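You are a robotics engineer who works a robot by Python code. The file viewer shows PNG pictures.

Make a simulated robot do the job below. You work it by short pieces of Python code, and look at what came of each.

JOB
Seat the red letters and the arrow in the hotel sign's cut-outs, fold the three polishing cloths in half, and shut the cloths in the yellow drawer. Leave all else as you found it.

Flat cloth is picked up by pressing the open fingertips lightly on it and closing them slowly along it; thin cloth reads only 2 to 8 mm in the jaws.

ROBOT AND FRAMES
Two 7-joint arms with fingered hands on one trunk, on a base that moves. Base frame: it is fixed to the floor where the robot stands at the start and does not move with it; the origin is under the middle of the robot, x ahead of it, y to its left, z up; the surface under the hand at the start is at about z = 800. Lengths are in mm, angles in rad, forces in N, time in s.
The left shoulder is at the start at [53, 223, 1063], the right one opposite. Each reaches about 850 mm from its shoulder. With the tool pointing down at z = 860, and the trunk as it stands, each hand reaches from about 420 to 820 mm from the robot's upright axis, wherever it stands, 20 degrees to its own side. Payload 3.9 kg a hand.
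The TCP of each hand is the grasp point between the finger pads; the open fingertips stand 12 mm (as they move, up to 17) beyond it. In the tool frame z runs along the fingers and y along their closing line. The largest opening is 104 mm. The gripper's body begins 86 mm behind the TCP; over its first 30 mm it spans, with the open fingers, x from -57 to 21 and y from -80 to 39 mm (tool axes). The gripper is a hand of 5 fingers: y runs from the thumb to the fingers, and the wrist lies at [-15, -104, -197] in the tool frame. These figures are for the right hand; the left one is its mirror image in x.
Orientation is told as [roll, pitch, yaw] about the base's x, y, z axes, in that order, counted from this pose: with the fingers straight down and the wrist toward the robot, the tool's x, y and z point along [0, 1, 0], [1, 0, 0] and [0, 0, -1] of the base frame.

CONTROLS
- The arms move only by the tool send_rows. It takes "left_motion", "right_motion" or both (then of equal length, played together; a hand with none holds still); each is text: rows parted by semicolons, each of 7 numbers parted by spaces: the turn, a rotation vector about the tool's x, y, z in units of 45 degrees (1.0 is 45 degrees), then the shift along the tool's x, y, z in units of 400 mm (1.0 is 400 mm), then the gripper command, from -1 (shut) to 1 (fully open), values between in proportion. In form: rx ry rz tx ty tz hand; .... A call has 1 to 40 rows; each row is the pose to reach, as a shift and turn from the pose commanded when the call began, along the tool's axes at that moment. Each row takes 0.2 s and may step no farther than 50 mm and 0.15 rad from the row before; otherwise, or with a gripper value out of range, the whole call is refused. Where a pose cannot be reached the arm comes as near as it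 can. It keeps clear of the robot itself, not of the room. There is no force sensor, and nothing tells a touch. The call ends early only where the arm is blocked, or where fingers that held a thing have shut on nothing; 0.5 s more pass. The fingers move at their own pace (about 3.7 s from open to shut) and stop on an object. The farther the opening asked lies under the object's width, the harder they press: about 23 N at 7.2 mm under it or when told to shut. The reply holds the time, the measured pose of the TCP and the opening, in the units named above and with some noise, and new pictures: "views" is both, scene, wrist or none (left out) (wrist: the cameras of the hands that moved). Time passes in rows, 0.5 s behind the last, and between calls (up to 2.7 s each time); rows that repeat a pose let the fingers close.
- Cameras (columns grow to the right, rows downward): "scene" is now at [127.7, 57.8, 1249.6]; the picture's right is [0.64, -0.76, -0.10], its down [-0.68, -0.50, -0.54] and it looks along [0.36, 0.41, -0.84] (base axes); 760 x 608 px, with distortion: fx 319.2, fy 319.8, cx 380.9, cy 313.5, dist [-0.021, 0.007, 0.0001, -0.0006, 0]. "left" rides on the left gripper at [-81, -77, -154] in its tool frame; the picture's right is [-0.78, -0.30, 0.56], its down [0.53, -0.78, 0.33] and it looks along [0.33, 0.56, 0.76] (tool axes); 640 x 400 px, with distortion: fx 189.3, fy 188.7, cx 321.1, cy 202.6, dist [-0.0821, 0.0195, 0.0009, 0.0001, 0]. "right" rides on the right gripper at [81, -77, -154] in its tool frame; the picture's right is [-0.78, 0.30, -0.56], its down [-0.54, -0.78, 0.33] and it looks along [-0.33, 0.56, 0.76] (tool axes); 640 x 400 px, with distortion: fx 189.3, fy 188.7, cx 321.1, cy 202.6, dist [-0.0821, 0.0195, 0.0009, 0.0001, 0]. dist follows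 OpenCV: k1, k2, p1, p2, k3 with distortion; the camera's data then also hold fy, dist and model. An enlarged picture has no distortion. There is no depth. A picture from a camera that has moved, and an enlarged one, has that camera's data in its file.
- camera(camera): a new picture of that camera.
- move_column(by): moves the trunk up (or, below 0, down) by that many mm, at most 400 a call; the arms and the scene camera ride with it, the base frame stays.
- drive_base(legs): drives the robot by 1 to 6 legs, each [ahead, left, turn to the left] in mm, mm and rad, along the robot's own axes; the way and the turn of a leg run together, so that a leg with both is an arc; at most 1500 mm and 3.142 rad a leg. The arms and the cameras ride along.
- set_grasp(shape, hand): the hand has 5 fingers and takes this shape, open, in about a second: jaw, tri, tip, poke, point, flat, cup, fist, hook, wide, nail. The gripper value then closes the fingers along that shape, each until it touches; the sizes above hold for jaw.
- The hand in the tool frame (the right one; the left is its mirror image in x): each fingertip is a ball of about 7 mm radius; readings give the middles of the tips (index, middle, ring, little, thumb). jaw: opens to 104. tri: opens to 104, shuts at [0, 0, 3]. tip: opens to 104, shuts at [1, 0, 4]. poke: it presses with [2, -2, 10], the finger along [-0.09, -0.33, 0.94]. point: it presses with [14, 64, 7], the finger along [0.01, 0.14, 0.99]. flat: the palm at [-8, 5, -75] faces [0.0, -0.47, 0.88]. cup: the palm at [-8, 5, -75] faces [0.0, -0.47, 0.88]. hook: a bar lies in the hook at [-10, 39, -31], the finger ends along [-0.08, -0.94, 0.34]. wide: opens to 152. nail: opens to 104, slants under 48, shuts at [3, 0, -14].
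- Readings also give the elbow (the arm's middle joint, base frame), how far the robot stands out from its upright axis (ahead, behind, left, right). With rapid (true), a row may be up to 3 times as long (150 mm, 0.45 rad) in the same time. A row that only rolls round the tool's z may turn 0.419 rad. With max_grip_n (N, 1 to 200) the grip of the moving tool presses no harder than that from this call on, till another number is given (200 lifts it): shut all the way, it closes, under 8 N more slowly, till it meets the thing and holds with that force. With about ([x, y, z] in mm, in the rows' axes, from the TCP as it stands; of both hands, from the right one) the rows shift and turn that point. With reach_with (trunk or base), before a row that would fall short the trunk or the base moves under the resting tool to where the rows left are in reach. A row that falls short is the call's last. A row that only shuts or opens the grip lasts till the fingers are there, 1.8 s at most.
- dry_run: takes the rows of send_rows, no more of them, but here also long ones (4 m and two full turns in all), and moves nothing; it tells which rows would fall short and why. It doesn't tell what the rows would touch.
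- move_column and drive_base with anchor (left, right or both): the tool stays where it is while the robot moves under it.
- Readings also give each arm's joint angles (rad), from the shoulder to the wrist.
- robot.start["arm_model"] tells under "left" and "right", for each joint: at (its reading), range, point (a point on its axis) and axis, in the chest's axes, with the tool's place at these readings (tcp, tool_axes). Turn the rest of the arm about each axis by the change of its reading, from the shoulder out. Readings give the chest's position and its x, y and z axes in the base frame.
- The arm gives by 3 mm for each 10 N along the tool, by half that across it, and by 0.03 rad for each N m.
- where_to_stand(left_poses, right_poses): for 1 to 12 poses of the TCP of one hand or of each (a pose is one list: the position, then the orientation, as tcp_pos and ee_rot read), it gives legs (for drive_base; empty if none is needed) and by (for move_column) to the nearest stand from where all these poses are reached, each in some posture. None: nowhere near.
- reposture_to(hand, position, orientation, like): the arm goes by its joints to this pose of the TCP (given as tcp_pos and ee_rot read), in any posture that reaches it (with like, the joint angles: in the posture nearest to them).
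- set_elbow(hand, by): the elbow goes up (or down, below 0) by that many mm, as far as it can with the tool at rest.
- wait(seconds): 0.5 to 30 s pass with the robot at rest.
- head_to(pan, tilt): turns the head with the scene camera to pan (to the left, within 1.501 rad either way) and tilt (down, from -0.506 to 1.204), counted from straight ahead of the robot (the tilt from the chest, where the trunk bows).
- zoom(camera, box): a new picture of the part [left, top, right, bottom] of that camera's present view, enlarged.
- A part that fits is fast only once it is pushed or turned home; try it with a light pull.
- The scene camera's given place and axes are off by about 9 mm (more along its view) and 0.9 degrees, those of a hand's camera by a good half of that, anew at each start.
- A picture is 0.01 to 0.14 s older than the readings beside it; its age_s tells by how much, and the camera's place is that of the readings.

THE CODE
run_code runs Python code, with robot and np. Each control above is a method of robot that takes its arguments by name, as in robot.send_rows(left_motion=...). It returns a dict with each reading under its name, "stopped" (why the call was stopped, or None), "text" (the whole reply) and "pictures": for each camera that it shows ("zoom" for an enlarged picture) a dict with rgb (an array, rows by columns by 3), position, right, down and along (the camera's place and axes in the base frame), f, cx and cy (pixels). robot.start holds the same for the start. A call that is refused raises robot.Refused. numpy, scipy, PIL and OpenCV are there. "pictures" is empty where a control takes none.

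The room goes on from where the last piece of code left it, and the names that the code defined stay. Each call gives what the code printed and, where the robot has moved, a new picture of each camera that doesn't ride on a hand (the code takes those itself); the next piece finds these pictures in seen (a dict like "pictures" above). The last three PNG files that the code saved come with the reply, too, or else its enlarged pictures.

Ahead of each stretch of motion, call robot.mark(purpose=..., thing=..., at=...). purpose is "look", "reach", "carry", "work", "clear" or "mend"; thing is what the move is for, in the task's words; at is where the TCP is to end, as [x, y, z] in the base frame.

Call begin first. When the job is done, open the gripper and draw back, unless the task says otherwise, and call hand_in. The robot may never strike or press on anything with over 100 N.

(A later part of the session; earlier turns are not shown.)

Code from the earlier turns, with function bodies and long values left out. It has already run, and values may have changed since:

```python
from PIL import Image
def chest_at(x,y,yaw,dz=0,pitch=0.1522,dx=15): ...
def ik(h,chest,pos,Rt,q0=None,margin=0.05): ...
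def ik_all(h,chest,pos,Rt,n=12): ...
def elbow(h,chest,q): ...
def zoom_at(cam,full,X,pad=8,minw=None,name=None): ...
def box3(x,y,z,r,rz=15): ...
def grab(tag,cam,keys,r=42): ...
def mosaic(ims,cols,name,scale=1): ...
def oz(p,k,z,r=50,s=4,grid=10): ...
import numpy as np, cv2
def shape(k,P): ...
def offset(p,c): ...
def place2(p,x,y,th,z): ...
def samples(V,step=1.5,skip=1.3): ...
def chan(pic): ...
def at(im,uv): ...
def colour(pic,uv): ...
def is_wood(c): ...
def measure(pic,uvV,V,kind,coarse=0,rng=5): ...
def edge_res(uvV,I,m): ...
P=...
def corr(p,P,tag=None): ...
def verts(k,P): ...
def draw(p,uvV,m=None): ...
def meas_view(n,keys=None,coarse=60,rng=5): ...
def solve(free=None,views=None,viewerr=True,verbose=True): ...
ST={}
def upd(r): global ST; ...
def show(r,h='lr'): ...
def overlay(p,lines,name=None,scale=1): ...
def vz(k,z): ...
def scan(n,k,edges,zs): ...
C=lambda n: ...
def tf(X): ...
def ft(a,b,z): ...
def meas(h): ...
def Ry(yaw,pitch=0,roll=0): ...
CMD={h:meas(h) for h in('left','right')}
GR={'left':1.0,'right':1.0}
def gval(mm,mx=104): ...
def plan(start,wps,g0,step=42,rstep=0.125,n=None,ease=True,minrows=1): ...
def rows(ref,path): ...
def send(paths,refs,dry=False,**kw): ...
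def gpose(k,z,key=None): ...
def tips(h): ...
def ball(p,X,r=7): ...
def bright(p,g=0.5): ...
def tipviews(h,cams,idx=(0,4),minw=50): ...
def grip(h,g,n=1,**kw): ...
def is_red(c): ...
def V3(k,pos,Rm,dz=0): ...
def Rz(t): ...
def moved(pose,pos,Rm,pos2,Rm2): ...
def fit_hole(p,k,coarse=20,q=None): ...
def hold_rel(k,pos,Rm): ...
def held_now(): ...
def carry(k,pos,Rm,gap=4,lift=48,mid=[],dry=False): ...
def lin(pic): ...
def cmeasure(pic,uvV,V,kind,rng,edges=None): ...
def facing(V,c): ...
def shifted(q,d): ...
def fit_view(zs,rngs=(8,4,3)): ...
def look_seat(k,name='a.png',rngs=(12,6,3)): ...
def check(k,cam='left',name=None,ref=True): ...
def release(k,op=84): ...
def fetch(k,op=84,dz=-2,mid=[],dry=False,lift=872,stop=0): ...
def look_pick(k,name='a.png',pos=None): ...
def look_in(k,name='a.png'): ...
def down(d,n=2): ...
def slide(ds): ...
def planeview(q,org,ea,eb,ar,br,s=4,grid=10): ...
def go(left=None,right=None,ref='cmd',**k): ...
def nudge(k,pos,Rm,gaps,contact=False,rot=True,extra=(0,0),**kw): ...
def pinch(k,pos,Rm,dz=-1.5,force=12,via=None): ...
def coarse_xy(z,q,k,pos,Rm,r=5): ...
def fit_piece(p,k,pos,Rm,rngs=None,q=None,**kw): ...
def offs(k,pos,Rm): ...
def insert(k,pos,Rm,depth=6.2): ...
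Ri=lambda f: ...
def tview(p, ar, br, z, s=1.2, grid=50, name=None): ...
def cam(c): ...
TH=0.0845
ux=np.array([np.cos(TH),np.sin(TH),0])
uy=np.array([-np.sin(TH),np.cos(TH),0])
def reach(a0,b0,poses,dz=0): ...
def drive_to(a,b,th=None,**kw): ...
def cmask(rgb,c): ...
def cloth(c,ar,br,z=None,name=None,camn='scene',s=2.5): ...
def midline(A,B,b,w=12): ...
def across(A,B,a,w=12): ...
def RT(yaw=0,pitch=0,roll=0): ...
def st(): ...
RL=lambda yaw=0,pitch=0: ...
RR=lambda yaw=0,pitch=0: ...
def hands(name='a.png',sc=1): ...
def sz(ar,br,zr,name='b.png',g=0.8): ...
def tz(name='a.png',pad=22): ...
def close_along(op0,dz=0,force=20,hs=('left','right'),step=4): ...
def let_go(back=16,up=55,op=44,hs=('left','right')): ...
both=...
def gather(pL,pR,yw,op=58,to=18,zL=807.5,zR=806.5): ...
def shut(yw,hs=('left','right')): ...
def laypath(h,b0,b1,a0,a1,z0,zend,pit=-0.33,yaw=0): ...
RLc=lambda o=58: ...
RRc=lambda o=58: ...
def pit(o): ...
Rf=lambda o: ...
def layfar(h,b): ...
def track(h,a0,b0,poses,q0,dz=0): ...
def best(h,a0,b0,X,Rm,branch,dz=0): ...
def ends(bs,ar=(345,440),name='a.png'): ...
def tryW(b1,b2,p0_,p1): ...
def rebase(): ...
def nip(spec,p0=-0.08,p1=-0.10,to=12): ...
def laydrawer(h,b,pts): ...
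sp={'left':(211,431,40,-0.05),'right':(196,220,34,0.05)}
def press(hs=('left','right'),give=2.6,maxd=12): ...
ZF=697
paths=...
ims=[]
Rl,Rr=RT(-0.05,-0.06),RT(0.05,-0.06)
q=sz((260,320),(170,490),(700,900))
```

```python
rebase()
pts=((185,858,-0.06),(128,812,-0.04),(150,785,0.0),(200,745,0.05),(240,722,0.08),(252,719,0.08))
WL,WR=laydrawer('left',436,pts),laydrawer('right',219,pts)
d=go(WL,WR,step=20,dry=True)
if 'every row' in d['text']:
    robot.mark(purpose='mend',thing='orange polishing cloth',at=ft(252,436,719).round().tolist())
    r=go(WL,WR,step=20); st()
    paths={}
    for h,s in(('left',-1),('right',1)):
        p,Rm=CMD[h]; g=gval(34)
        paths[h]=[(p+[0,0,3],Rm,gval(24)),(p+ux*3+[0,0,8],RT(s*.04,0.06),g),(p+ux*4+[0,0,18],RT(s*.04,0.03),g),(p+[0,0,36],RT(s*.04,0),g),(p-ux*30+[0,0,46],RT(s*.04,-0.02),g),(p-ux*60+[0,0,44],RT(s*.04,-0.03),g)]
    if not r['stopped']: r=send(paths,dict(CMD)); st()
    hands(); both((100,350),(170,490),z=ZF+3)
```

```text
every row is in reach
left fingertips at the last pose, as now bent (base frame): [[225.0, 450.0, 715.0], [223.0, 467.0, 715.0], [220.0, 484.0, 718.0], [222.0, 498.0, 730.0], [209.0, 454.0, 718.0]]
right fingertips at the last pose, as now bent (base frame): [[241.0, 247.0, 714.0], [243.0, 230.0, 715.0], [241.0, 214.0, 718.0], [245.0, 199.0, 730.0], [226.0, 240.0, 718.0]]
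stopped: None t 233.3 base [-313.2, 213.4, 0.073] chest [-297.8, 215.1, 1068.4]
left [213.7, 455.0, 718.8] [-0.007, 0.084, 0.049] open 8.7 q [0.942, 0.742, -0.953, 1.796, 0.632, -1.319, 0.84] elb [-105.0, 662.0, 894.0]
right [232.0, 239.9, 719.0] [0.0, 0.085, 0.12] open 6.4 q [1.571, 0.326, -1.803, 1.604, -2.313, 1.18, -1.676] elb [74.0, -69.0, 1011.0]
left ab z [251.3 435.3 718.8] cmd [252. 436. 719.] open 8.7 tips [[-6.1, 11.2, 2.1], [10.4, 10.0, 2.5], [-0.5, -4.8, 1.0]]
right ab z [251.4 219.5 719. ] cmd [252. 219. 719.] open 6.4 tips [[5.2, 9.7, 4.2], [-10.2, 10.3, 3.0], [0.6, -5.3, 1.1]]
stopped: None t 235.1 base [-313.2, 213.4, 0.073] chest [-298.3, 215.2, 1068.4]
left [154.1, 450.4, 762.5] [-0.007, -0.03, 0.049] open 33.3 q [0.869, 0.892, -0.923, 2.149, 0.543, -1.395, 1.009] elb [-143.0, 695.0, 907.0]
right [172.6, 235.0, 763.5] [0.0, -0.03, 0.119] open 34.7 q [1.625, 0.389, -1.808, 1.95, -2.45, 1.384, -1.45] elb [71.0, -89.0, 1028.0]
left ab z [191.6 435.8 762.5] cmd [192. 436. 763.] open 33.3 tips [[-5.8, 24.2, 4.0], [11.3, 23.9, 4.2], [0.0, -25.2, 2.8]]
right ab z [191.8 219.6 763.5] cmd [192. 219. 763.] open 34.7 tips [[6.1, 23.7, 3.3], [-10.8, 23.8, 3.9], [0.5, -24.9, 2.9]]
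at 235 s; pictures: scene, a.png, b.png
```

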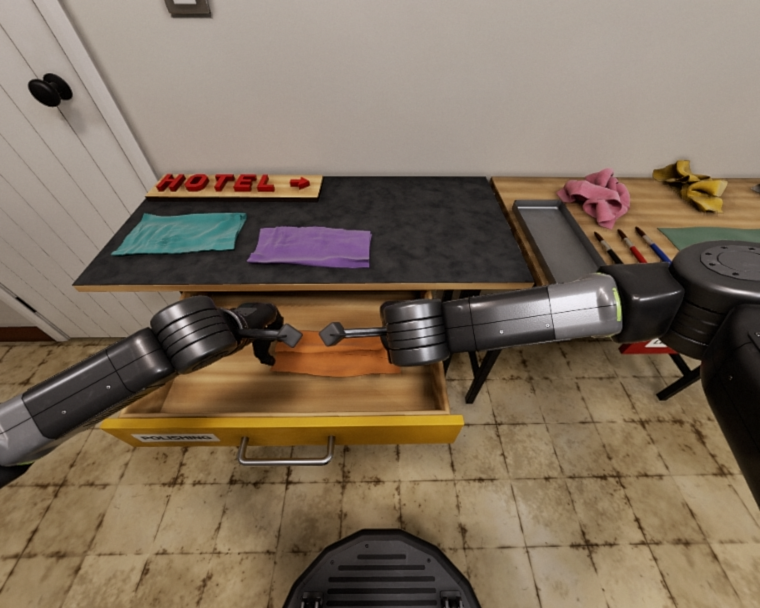

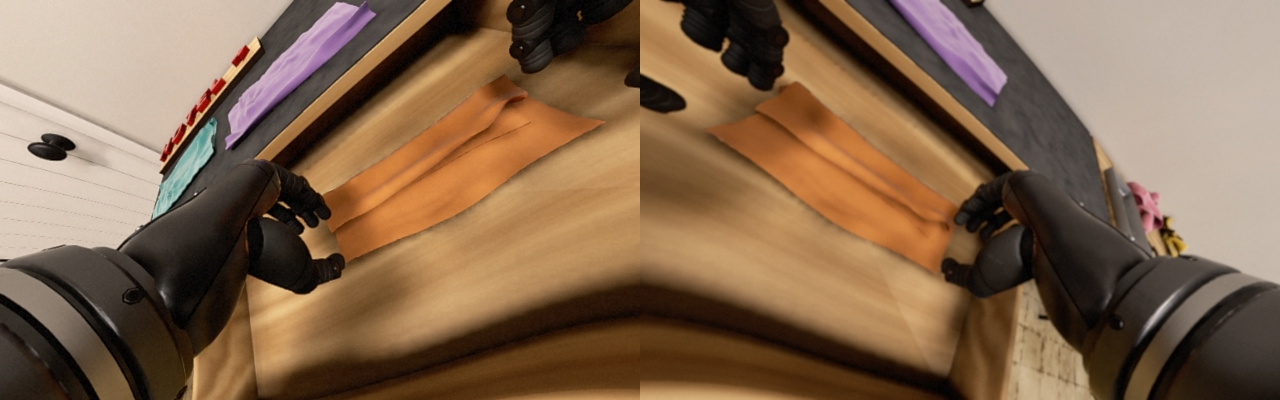

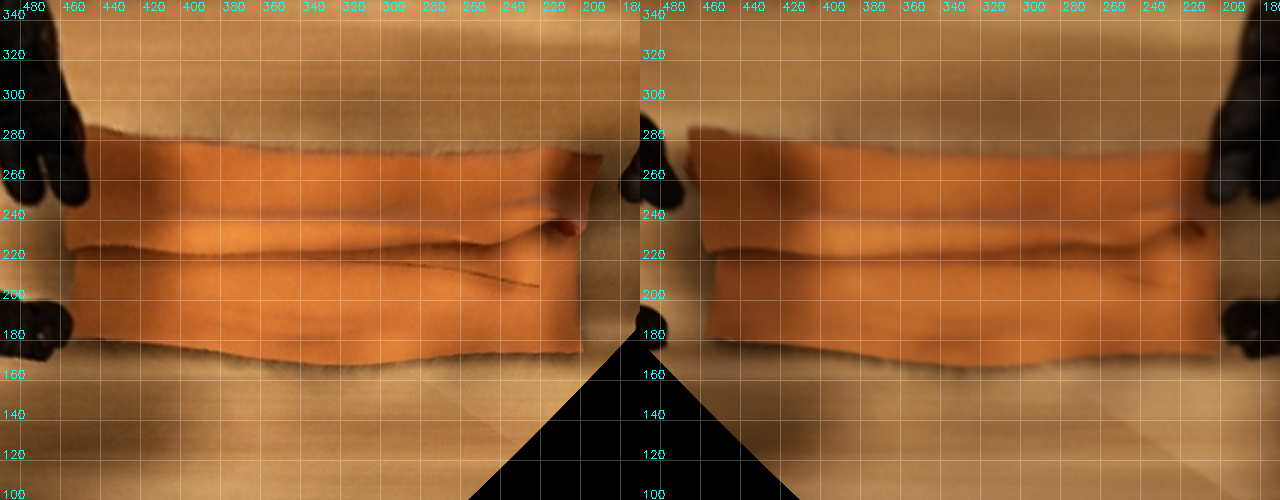

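```python
st()
```

```text
left ab z [191.6 435.8 762.5] cmd [192. 436. 763.] open 33.3 tips [[-5.8, 24.2, 4.0], [11.3, 23.9, 4.2], [0.0, -25.2, 2.8]]
right ab z [191.8 219.6 763.5] cmd [192. 219. 763.] open 34.7 tips [[6.1, 23.7, 3.3], [-10.8, 23.8, 3.9], [0.5, -24.9, 2.9]]
at 235 s; pictures: none, as the robot has not moved
```

```python
both((120,330),(160,500),'b.png',z=ZF+3)
hands('a.png')
Image.fromarray(cam('scene')['rgb']).save('c.png')
```

```text
at 235 s; pictures: b.png, a.png, c.png
```

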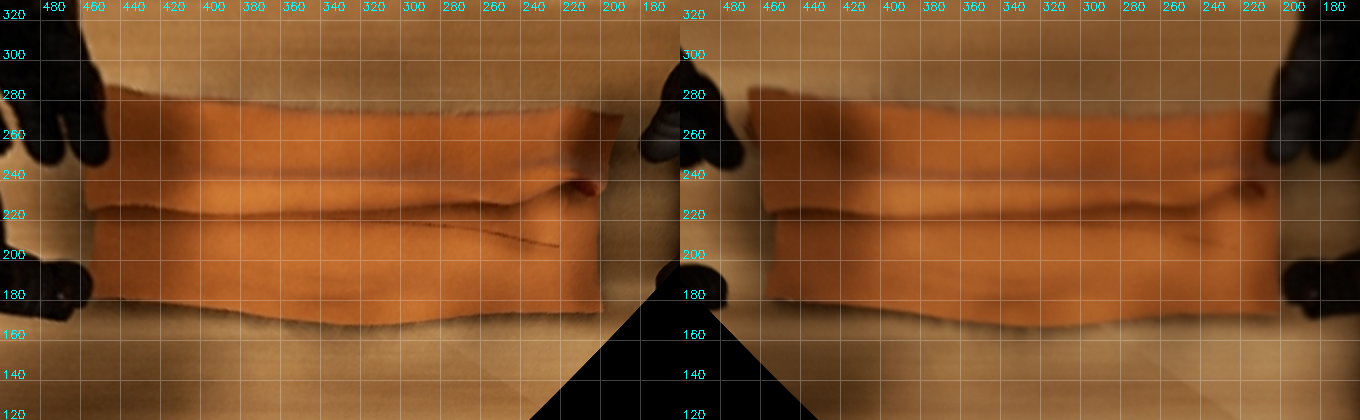

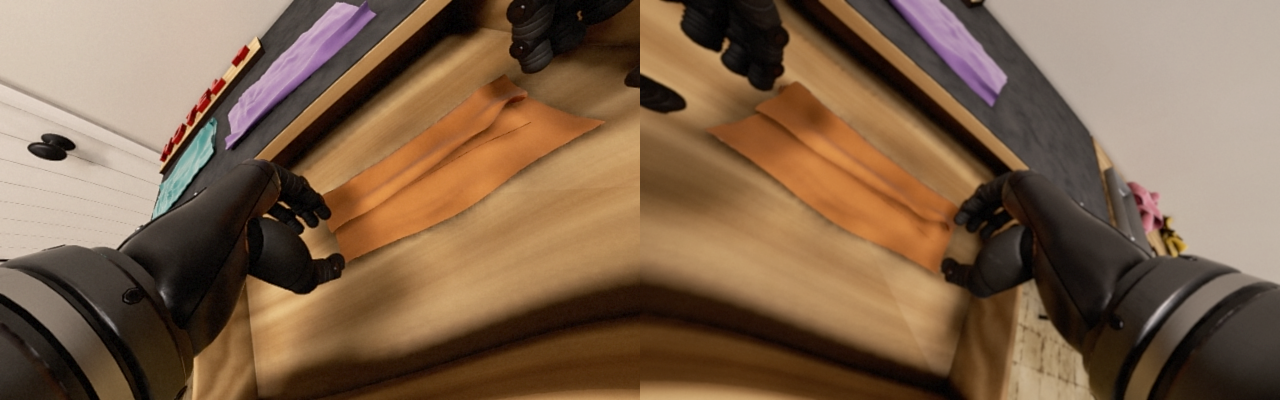

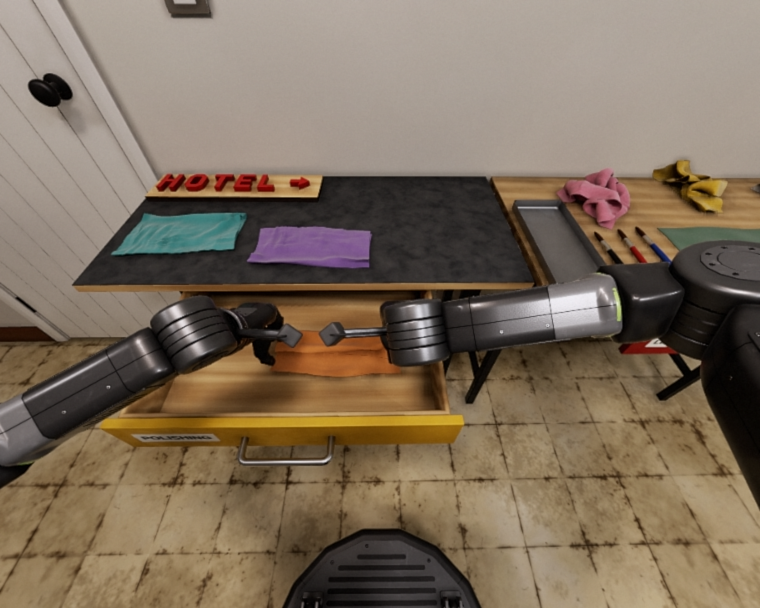

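```python
ims=[]
for h in('left','right'):
    z=corr(zoom_at(h,cam(h),[ft(a,b,ZF+3) for a in(160,260) for b in(180,290)],pad=2),P)
    im=tview(z,(160,260),(180,290),ZF+2,6,10)
    g=im.astype(float); g=np.clip((g-g.mean((0,1)))*2.0+[150,110,70],0,255).astype(np.uint8); ims.append(g)
mosaic(ims,2,'a.png')
print(ST['left_joint angles'],ST['right_joint angles'],ST['chest position'])
```

```text
[0.869, 0.892, -0.923, 2.149, 0.543, -1.395, 1.009] [1.625, 0.389, -1.808, 1.95, -2.45, 1.384, -1.45] [-298.3, 215.2, 1068.4]
at 235 s; pictures: a.png
```

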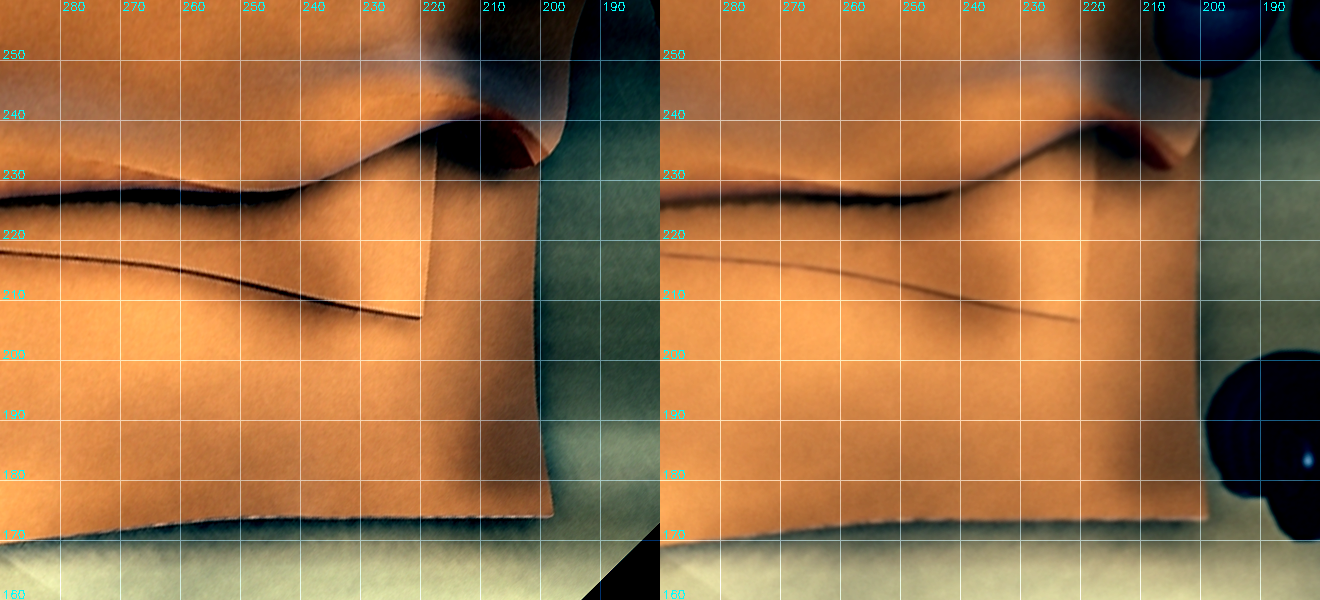

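```python
ims=[]
for h in('left','right'):
    z=corr(zoom_at(h,cam(h),[ft(a,b,ZF+3) for a in(160,260) for b in(370,480)],pad=2),P)
    im=tview(z,(160,260),(370,480),ZF+2,6,10)
    g=im.astype(float); g=np.clip((g-g.mean((0,1)))*2.0+[150,110,70],0,255).astype(np.uint8); ims.append(g)
mosaic(ims,2,'a.png')
```

```text
at 235 s; pictures: a.png
```

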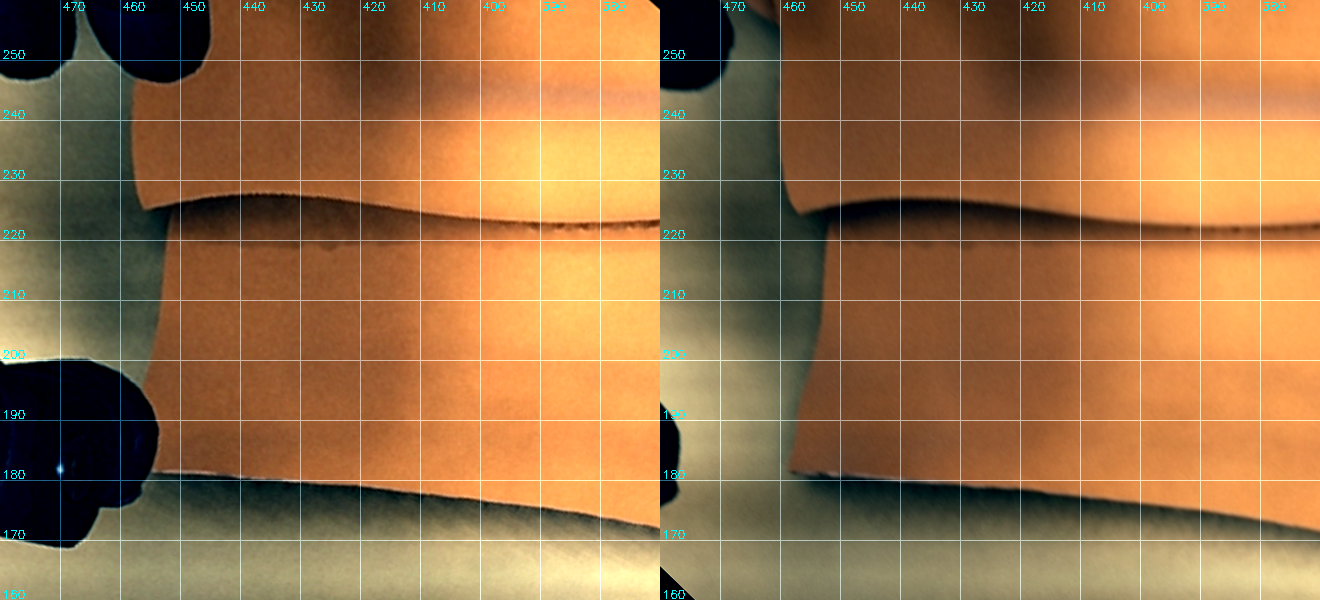

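```python
robot.mark(purpose='reach',thing='orange polishing cloth',at=ft(202,434,708).round().tolist())
WL=[(ft(201,434,730),RT(-0.03,-0.05),gval(21)),(ft(202,434,715),RT(-0.03,-0.05),gval(20))]
WR=[(ft(198.5,208,730),RT(-0.04,-0.045),gval(24)),(ft(199.5,207.5,714),RT(-0.04,-0.045),gval(23))]
d=go(WL,WR,dry=True,step=22)
if 'every row' in d['text']:
    go(WL,WR,step=22); st(); tz('a.png',pad=26); both((150,270),(180,480),'b.png',z=ZF+2)
```

```text
every row is in reach
left fingertips at the last pose, as now bent (base frame): [[189.0, 444.0, 712.0], [188.0, 461.0, 712.0], [187.0, 478.0, 716.0], [188.0, 492.0, 728.0], [140.0, 447.0, 710.0]]
right fingertips at the last pose, as now bent (base frame): [[204.0, 231.0, 711.0], [205.0, 214.0, 711.0], [205.0, 198.0, 715.0], [207.0, 182.0, 727.0], [155.0, 223.0, 710.0]]
stopped: None t 236.4 base [-313.2, 213.4, 0.073] chest [-298.3, 215.2, 1068.4]
left [164.1, 449.0, 715.1] [-0.009, -0.047, 0.061] open 20.7 q [0.789, 0.853, -0.962, 2.054, 0.417, -1.286, 1.026] elb [-150.0, 686.0, 887.0]
right [180.0, 224.1, 714.1] [-0.004, -0.038, 0.038] open 23.8 q [1.534, 0.375, -1.864, 1.874, -2.559, 1.372, -1.365] elb [68.0, -85.0, 999.0]
left ab z [201.4 433.5 715.1] cmd [202. 434. 715.] open 20.7 tips [[-6.2, 14.1, 3.6], [11.3, 17.3, 3.3], [0.2, -14.2, 2.0]]
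right ab z [198.3 208.1 714.1] cmd [199.5 207.5 714. ] open 23.8 tips [[6.6, 19.0, 3.8], [-10.6, 18.4, 3.3], [-0.2, -17.3, 3.6]]
at 236 s; pictures: scene, a.png, b.png
```

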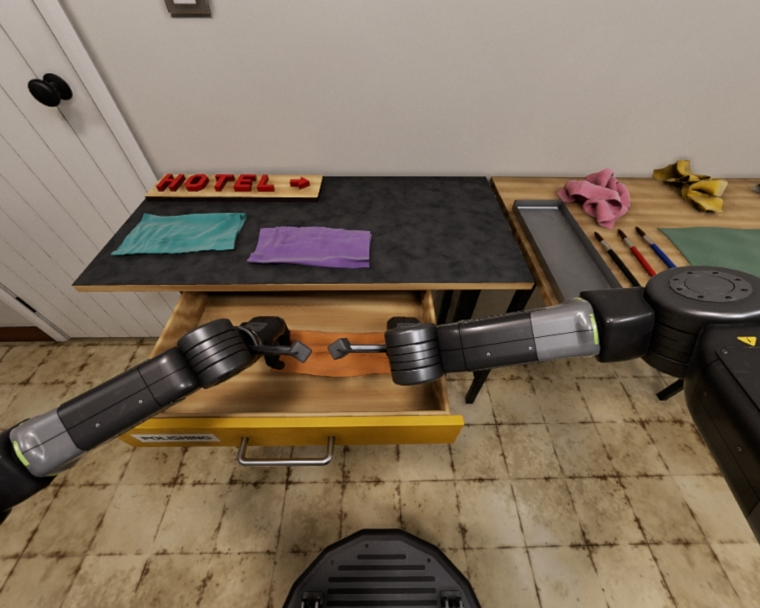

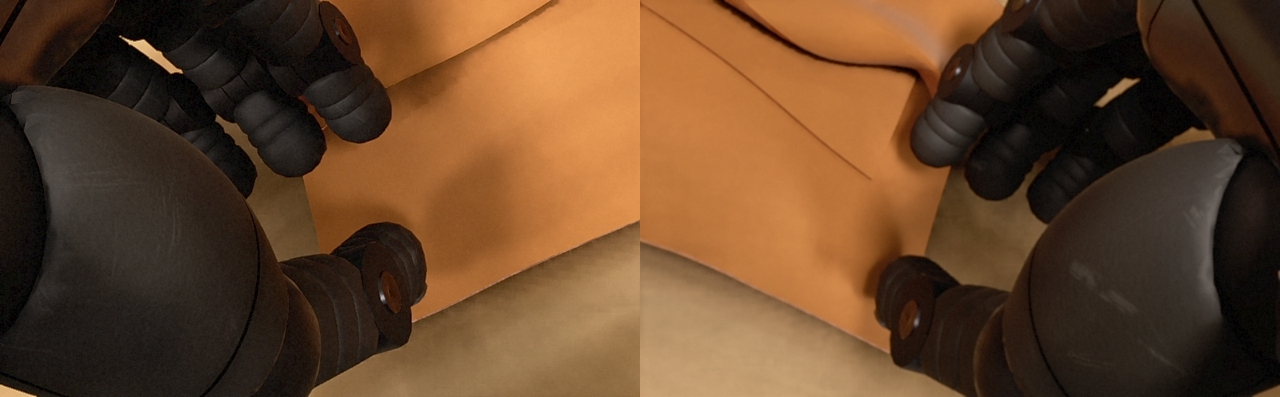

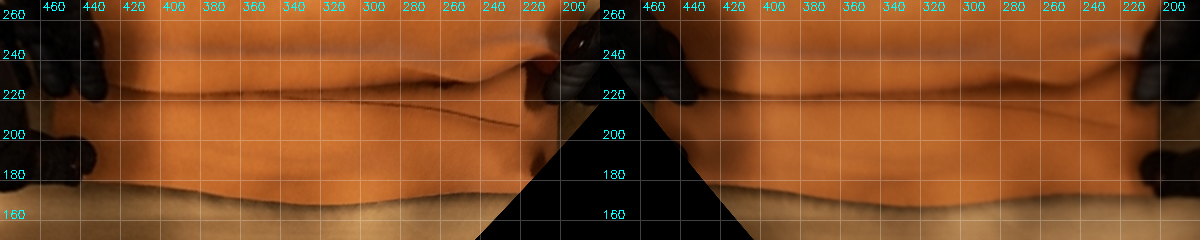

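```python
r=robot.camera(camera='left'); print({k:r[k] for k in r if 'tip' in k or 'open' in k or 'tcp' in k})
for h in('left','right'): print(h,[tf(x).round(1).tolist() for x in tips(h)])
```

```text
{}
left [[215.5, 427.0, 712.2], [219.1, 444.4, 712.5], [219.9, 460.9, 715.4], [221.2, 475.3, 728.2], [187.3, 434.1, 712.4]]
right [[217.7, 213.8, 711.0], [216.3, 196.6, 711.5], [216.5, 180.3, 714.9], [216.3, 165.3, 726.9], [181.1, 208.7, 709.8]]
at 236 s; pictures: none, as the robot has not moved
```

```python
robot.mark(purpose='reach',thing='orange polishing cloth',at=ft(202,434,707).round().tolist())
RL=RT(-0.03,-0.05); RR=RT(-0.04,-0.04)
paths={'left':[(ft(202,434,713),RL,gval(23.5)),(ft(202,434,709),RL,gval(23.5)),(ft(202,434,705.5),RL,gval(23.5))],
       'right':[(ft(200.3,206,712),RR,gval(23)),(ft(200.3,206,708),RR,gval(23)),(ft(200.3,206,705),RR,gval(23))]}
send(paths,dict(CMD),max_grip_n=12); st()
for h in('left','right'): print(h,[tf(x).round(1).tolist() for x in tips(h)])
tz('a.png',pad=26)
```

```text
stopped: None t 237.4 base [-313.2, 213.4, 0.073] chest [-299.7, 214.8, 1068.7]
left [163.9, 448.4, 708.7] [-0.01, -0.047, 0.061] open 22.7 q [0.777, 0.848, -0.965, 2.039, 0.405, -1.267, 1.028] elb [-152.0, 684.0, 884.0]
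right [181.1, 222.4, 707.9] [-0.002, -0.04, 0.038] open 22.1 q [1.522, 0.377, -1.871, 1.859, -2.573, 1.356, -1.363] elb [67.0, -85.0, 996.0]
left ab z [201.2 433.  708.7] cmd [202.  434.  705.5] open 22.7 tips [[-6.1, 19.1, 3.9], [11.3, 18.4, 4.5], [-0.3, -18.6, 3.1]]
right ab z [199.2 206.3 707.9] cmd [200.3 206.  705. ] open 22.1 tips [[6.6, 19.0, 3.8], [-10.6, 19.7, 4.4], [-0.2, -19.3, 2.9]]
left [[220.3, 426.4, 705.8], [220.0, 443.8, 705.0], [221.4, 461.0, 709.2], [221.9, 474.6, 721.4], [182.7, 433.1, 704.7]]
right [[218.6, 212.0, 704.8], [218.6, 194.8, 704.3], [217.4, 178.5, 708.7], [217.3, 163.5, 720.7], [180.1, 207.0, 704.2]]
at 237 s; pictures: scene, a.png
```

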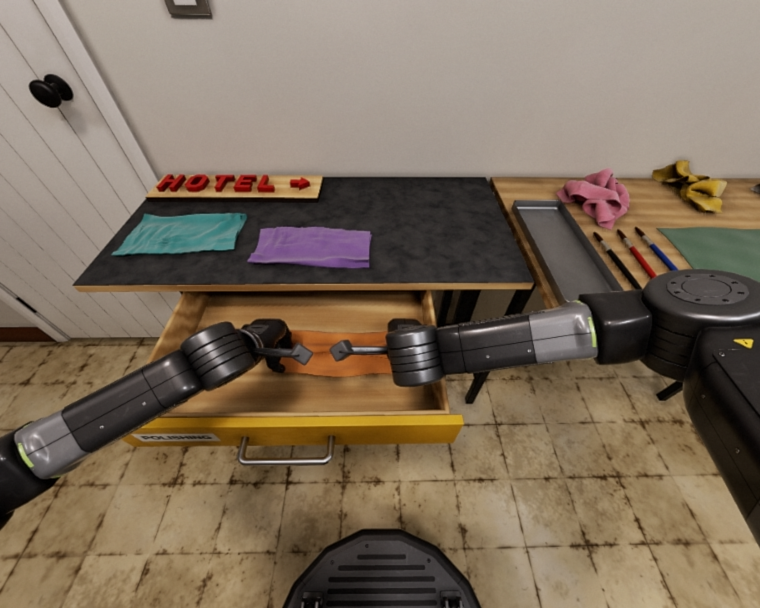

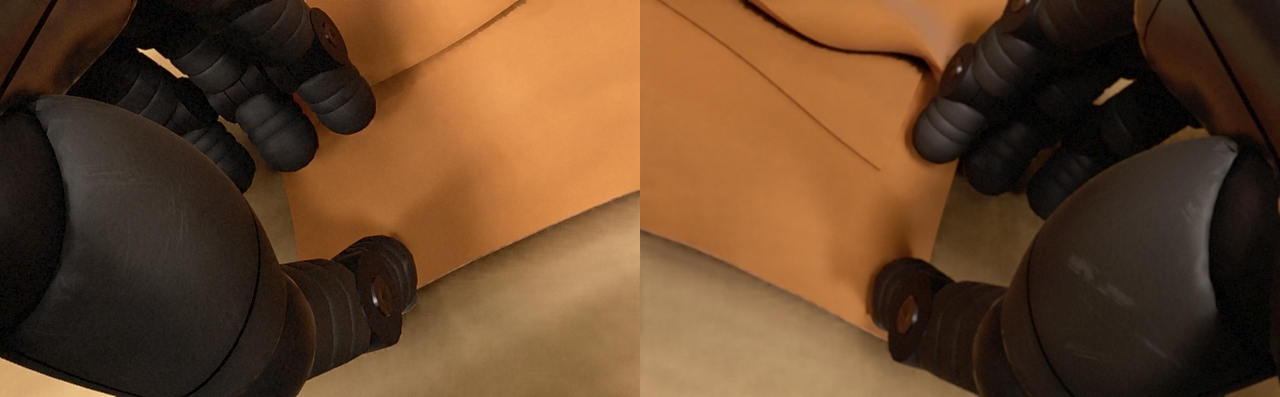

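```python
robot.mark(purpose='work',thing='orange polishing cloth',at=ft(202,434,708).round().tolist())
paths={'left':[(ft(202,434,705.5),RT(-0.03,p_),gval(o)) for o,p_ in((19.5,-0.056),(16,-0.064),(12.5,-0.072))],
       'right':[(ft(200.3,206,705),RT(-0.04,p_),gval(o)) for o,p_ in((19,-0.048),(15.5,-0.058),(12,-0.068))]}
send(paths,dict(CMD),max_grip_n=12); st()
tz('a.png',pad=26)
```

```text
stopped: None t 238.5 base [-313.2, 213.4, 0.073] chest [-298.3, 215.1, 1068.4]
left [164.3, 448.9, 705.5] [-0.004, -0.068, 0.059] open 14.6 q [0.761, 0.85, -0.969, 2.047, 0.365, -1.255, 1.04] elb [-155.0, 685.0, 882.0]
right [181.5, 222.5, 705.1] [-0.002, -0.065, 0.038] open 14.0 q [1.515, 0.375, -1.883, 1.869, -2.611, 1.368, -1.34] elb [67.0, -85.1, 993.0]
left ab z [201.6 433.4 705.5] cmd [202.  434.  705.5] open 14.6 tips [[-5.8, 10.8, 1.6], [10.6, 12.6, 3.3], [-1.1, -4.0, -1.6]]
right ab z [199.6 206.4 705.1] cmd [200.3 206.  705. ] open 14.0 tips [[5.6, 10.7, 2.3], [-11.6, 11.6, 3.3], [0.6, -5.1, -0.4]]
at 239 s; pictures: scene, a.png
```

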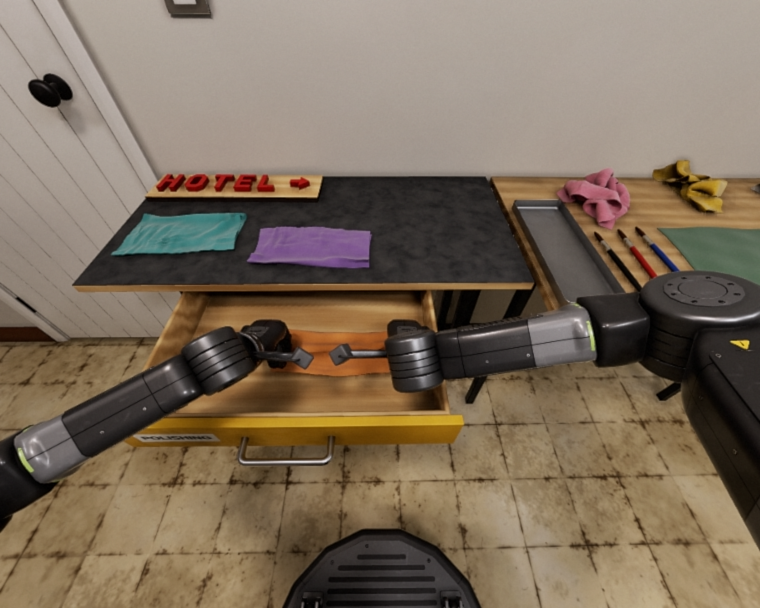

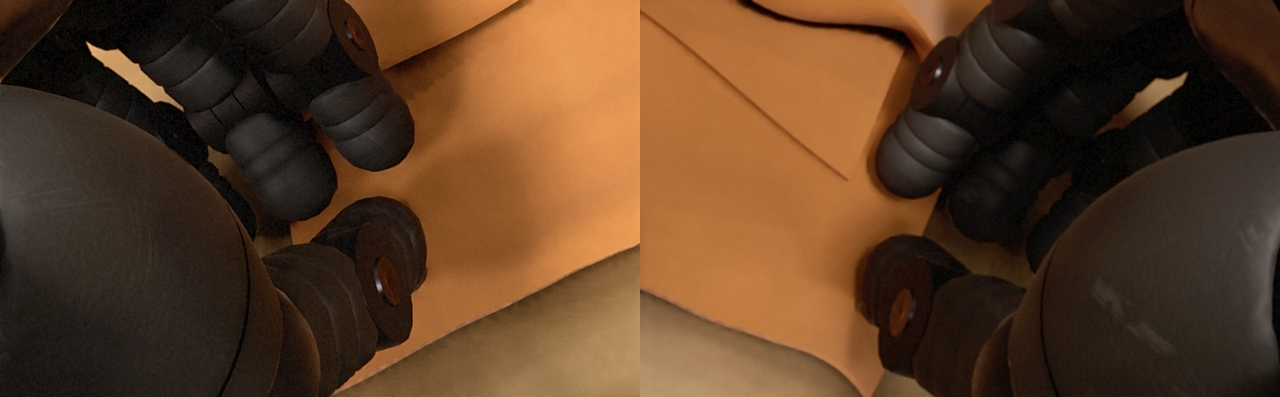

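```python
ims=[]
for h,br in(('right',(370,480)),('left',(180,290))):
    z=corr(zoom_at(h,cam(h),[ft(a,b,ZF+3) for a in(150,260) for b in br],pad=2),P)
    im=tview(z,(150,260),br,ZF+2,6,10)
    g=im.astype(float); g=np.clip((g-g.mean((0,1)))*1.6+[150,110,70],0,255).astype(np.uint8); ims.append(g)
mosaic(ims,2,'a.png')
both((140,310),(170,490),'b.png',z=ZF+2)
ims=[]
for h,o in(('right','left'),('left','right')):
    z=zoom_at(h,cam(h),tips(o)[[0,1,4]],pad=14); ims.append(bright(z,0.7)['rgb'])
mosaic(ims,2,'c.png')
```

```text
at 239 s; pictures: a.png, b.png, c.png
```

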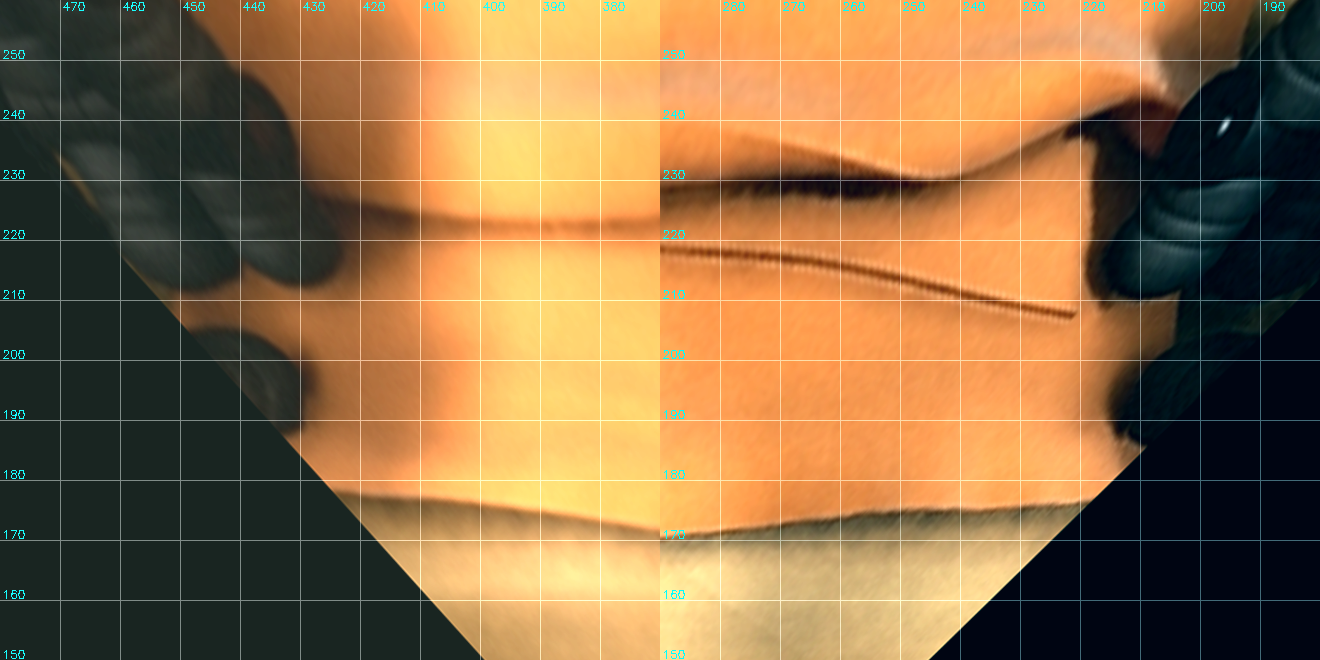

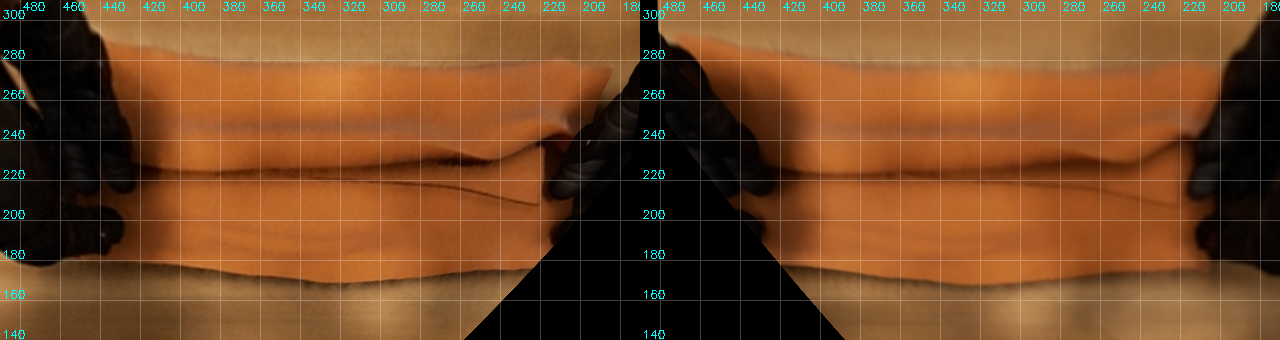

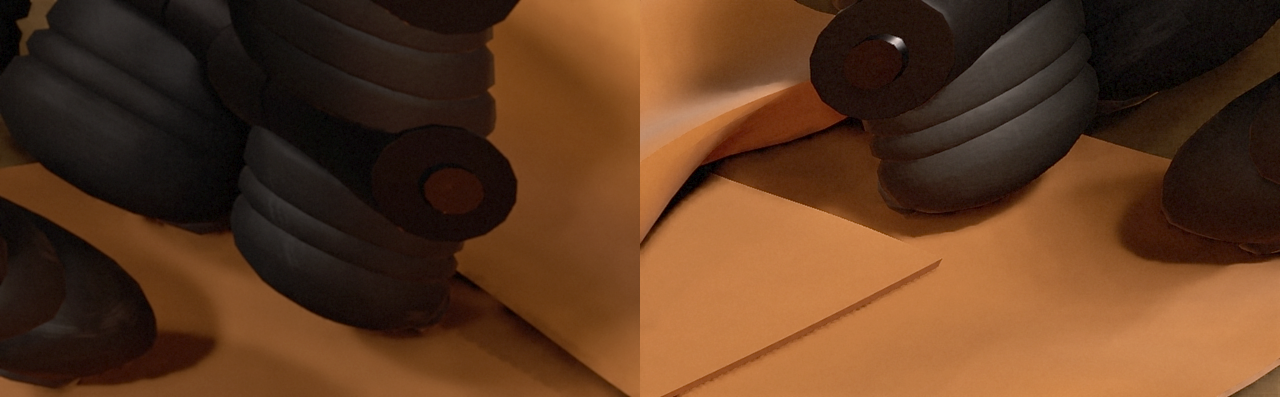

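```python
robot.mark(purpose='mend',thing='orange polishing cloth',at=ft(219,434,708).round().tolist())
def thumbpose(at,b,z,o,p_,yw,rl=0):
    Rm=RT(yw,p_,rl); return (ft(at,b,z)+Rz(TH+yw)@np.array([(o+15.5)/2,0,0]),Rm,gval(o))
paths={}
for h,at,b,zc,yw,rl in(('left',185.5,434.5,708.7,-0.03,0.0),('right',182.5,208.3,708.0,-0.03,-0.05)):
    L=[thumbpose(at-1,b,zc+4,22,-0.06,yw,rl*0.6),thumbpose(at-0.5,b,zc+2,22,-0.07,yw,rl),thumbpose(at,b,zc-1.2,22,-0.07,yw,rl)]
    for o in (26,30,34,38,42,46,50,54): L.append(thumbpose(at,b,zc-1.2,o,-2.7/(o+15.5),yw,rl))
    paths[h]=L
d=send(paths,dict(CMD),dry=True)
if 'every row' in d['text']:
    send(paths,dict(CMD),max_grip_n=12); st()
    for h in('left','right'): print(h,[tf(x).round(1).tolist() for x in tips(h)])
    tz('a.png',pad=26)
    both((140,330),(170,490),'b.png',z=ZF+2)
    ims=[]
    for h,o in(('right','left'),('left','right')):
        z=zoom_at(h,cam(h),tips(o)[[0,1,4]],pad=14); ims.append(bright(z,0.7)['rgb'])
    mosaic(ims,2,'c.png')
```

```text
every row is in reach
left fingertips at the last pose, as now bent (base frame): [[198.0, 445.0, 704.0], [195.0, 462.0, 705.0], [193.0, 479.0, 708.0], [194.0, 494.0, 720.0], [175.0, 450.0, 706.0]]
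right fingertips at the last pose, as now bent (base frame): [[211.0, 232.0, 703.0], [212.0, 215.0, 704.0], [210.0, 199.0, 709.0], [213.0, 184.0, 721.0], [189.0, 225.0, 705.0]]
stopped: None t 241.6 base [-313.2, 213.4, 0.073] chest [-298.3, 215.0, 1067.6]
left [182.8, 449.4, 709.3] [-0.009, -0.044, 0.058] open 58.8 q [0.826, 0.824, -0.977, 1.977, 0.436, -1.253, 0.998] elb [-139.0, 679.0, 886.0]
right [197.8, 225.0, 707.8] [-0.047, -0.033, 0.049] open 55.7 q [1.543, 0.34, -1.869, 1.787, -2.527, 1.349, -1.429] elb [71.0, -74.0, 1000.0]
left ab z [220.1 432.4 709.3] cmd [220.2 433.5 707.5] open 58.8 tips [[-5.7, 34.0, 4.0], [10.8, 34.0, 4.2], [0.2, -39.2, 2.7]]
right ab z [216.1 207.5 707.8] cmd [217.2 207.3 706.8] open 55.7 tips [[6.1, 34.7, 3.9], [-10.8, 34.8, 4.9], [-0.4, -38.6, 2.4]]
left [[254.1, 425.7, 706.9], [254.5, 442.2, 706.5], [254.7, 459.8, 710.7], [256.7, 473.9, 722.4], [181.1, 433.6, 704.9]]
right [[251.1, 212.2, 704.8], [250.6, 195.3, 704.6], [249.4, 179.1, 710.6], [251.4, 162.9, 722.9], [177.6, 208.4, 704.1]]
at 242 s; pictures: scene, a.png, b.png, c.png
```

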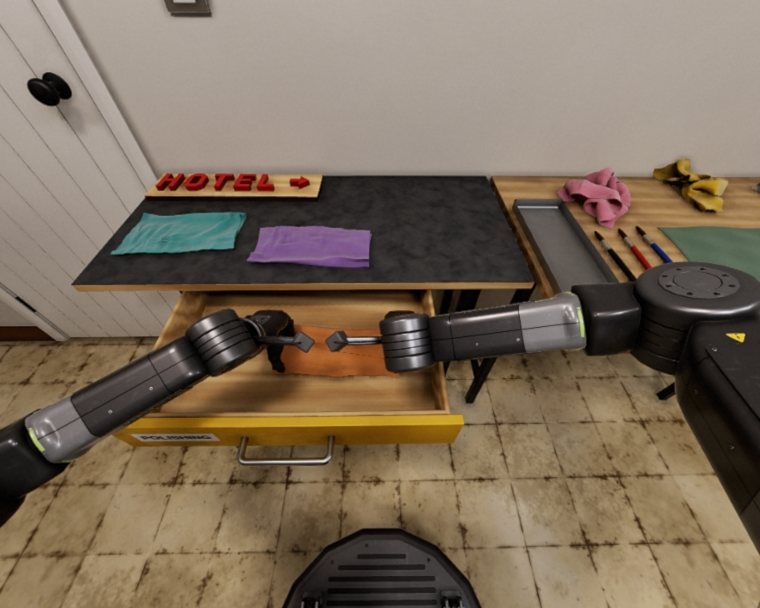

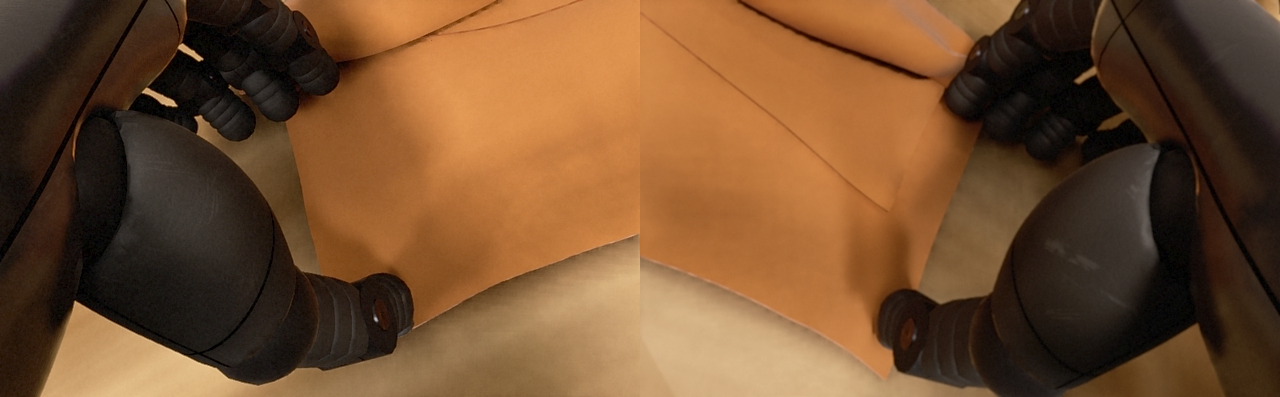

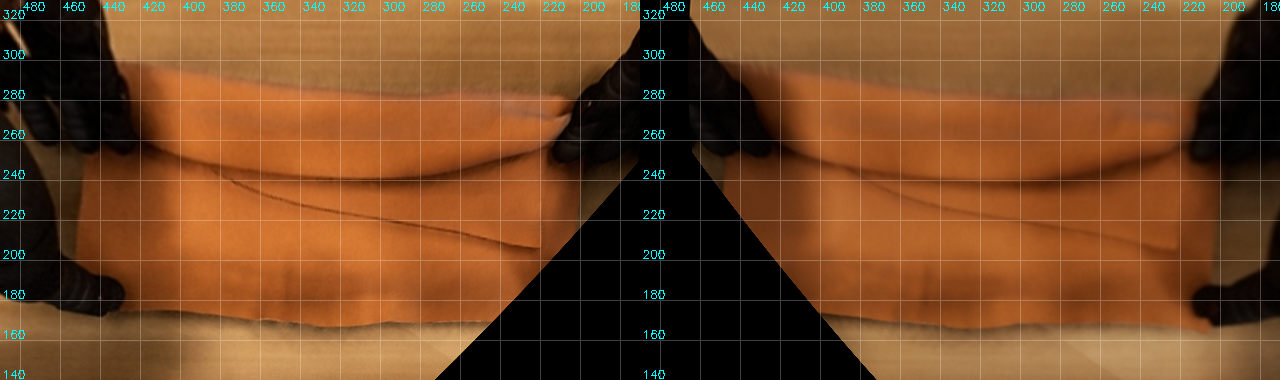

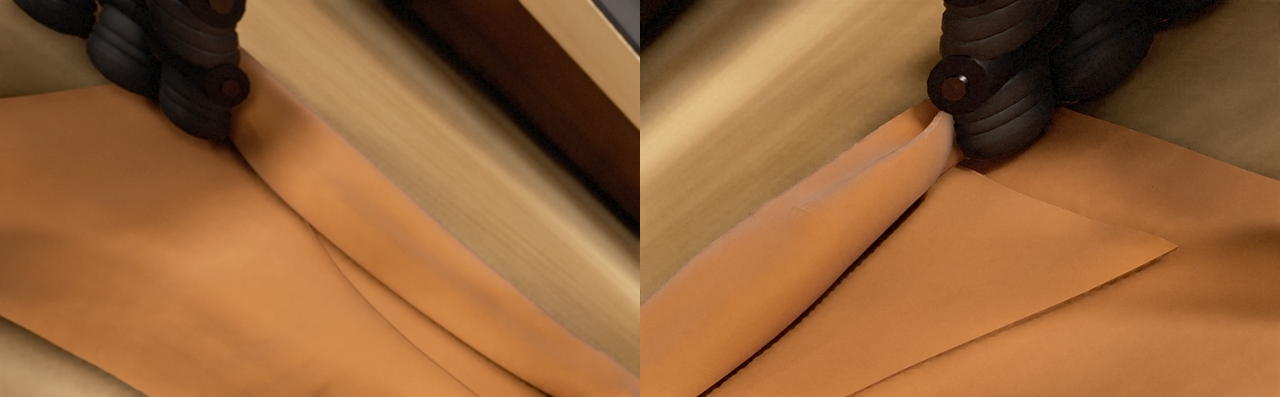

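```python
robot.mark(purpose='work',thing='orange polishing cloth',at=ft(219,434,708).round().tolist())
paths={}
for h,a,b,zz,yw,rl in(('left',220.2,433.5,705.8,-0.03,0.0),('right',217.2,207.8,704.8,-0.03,-0.055)):
    paths[h]=[(ft(a,b,zz),RT(yw,pit(58),rl),GR[h])]+[(ft(a,b,zz),RT(yw,pit(o),rl),gval(o)) for o in np.arange(50,25,-4)]
send(paths,dict(CMD),max_grip_n=12); st()
for h in('left','right'): print(h,[tf(x).round(1).tolist() for x in tips(h)])
tz('a.png',pad=26)
def cross(name='c.png',pad=18):
    ims=[]
    for h,o in(('right','left'),('left','right')):
        z=zoom_at(h,cam(h),tips(o)[[0,1,4]],pad=pad); ims.append(bright(z,0.7)['rgb'])
    mosaic(ims,2,name)
cross()
```

```text
stopped: None t 243.7 base [-313.2, 213.4, 0.073] chest [-298.0, 215.2, 1067.6]
left [182.2, 450.0, 706.2] [-0.005, -0.038, 0.058] open 22.4 q [0.822, 0.822, -0.981, 1.974, 0.435, -1.253, 0.997] elb [-139.0, 679.0, 885.0]
right [198.3, 225.5, 705.8] [-0.058, -0.037, 0.051] open 20.2 q [1.541, 0.333, -1.874, 1.78, -2.531, 1.354, -1.429] elb [71.9, -71.0, 999.0]
left ab z [219.5 433.  706.2] cmd [220.2 433.5 705.8] open 22.4 tips [[-5.8, 14.8, 3.2], [11.2, 18.0, 3.4], [-0.5, -8.1, 0.4]]
right ab z [216.6 208.  705.8] cmd [217.2 207.8 704.8] open 20.2 tips [[5.9, 14.1, 2.5], [-11.2, 15.6, 4.1], [0.7, -12.3, 0.9]]
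left [[234.3, 426.8, 703.6], [237.9, 443.7, 703.4], [236.1, 460.4, 705.3], [238.6, 474.9, 719.2], [211.4, 432.7, 705.5]]
right [[231.0, 213.2, 703.5], [231.9, 196.0, 702.9], [228.3, 180.7, 707.3], [229.2, 164.6, 720.8], [204.4, 209.0, 704.4]]
at 244 s; pictures: scene, a.png, c.png
```

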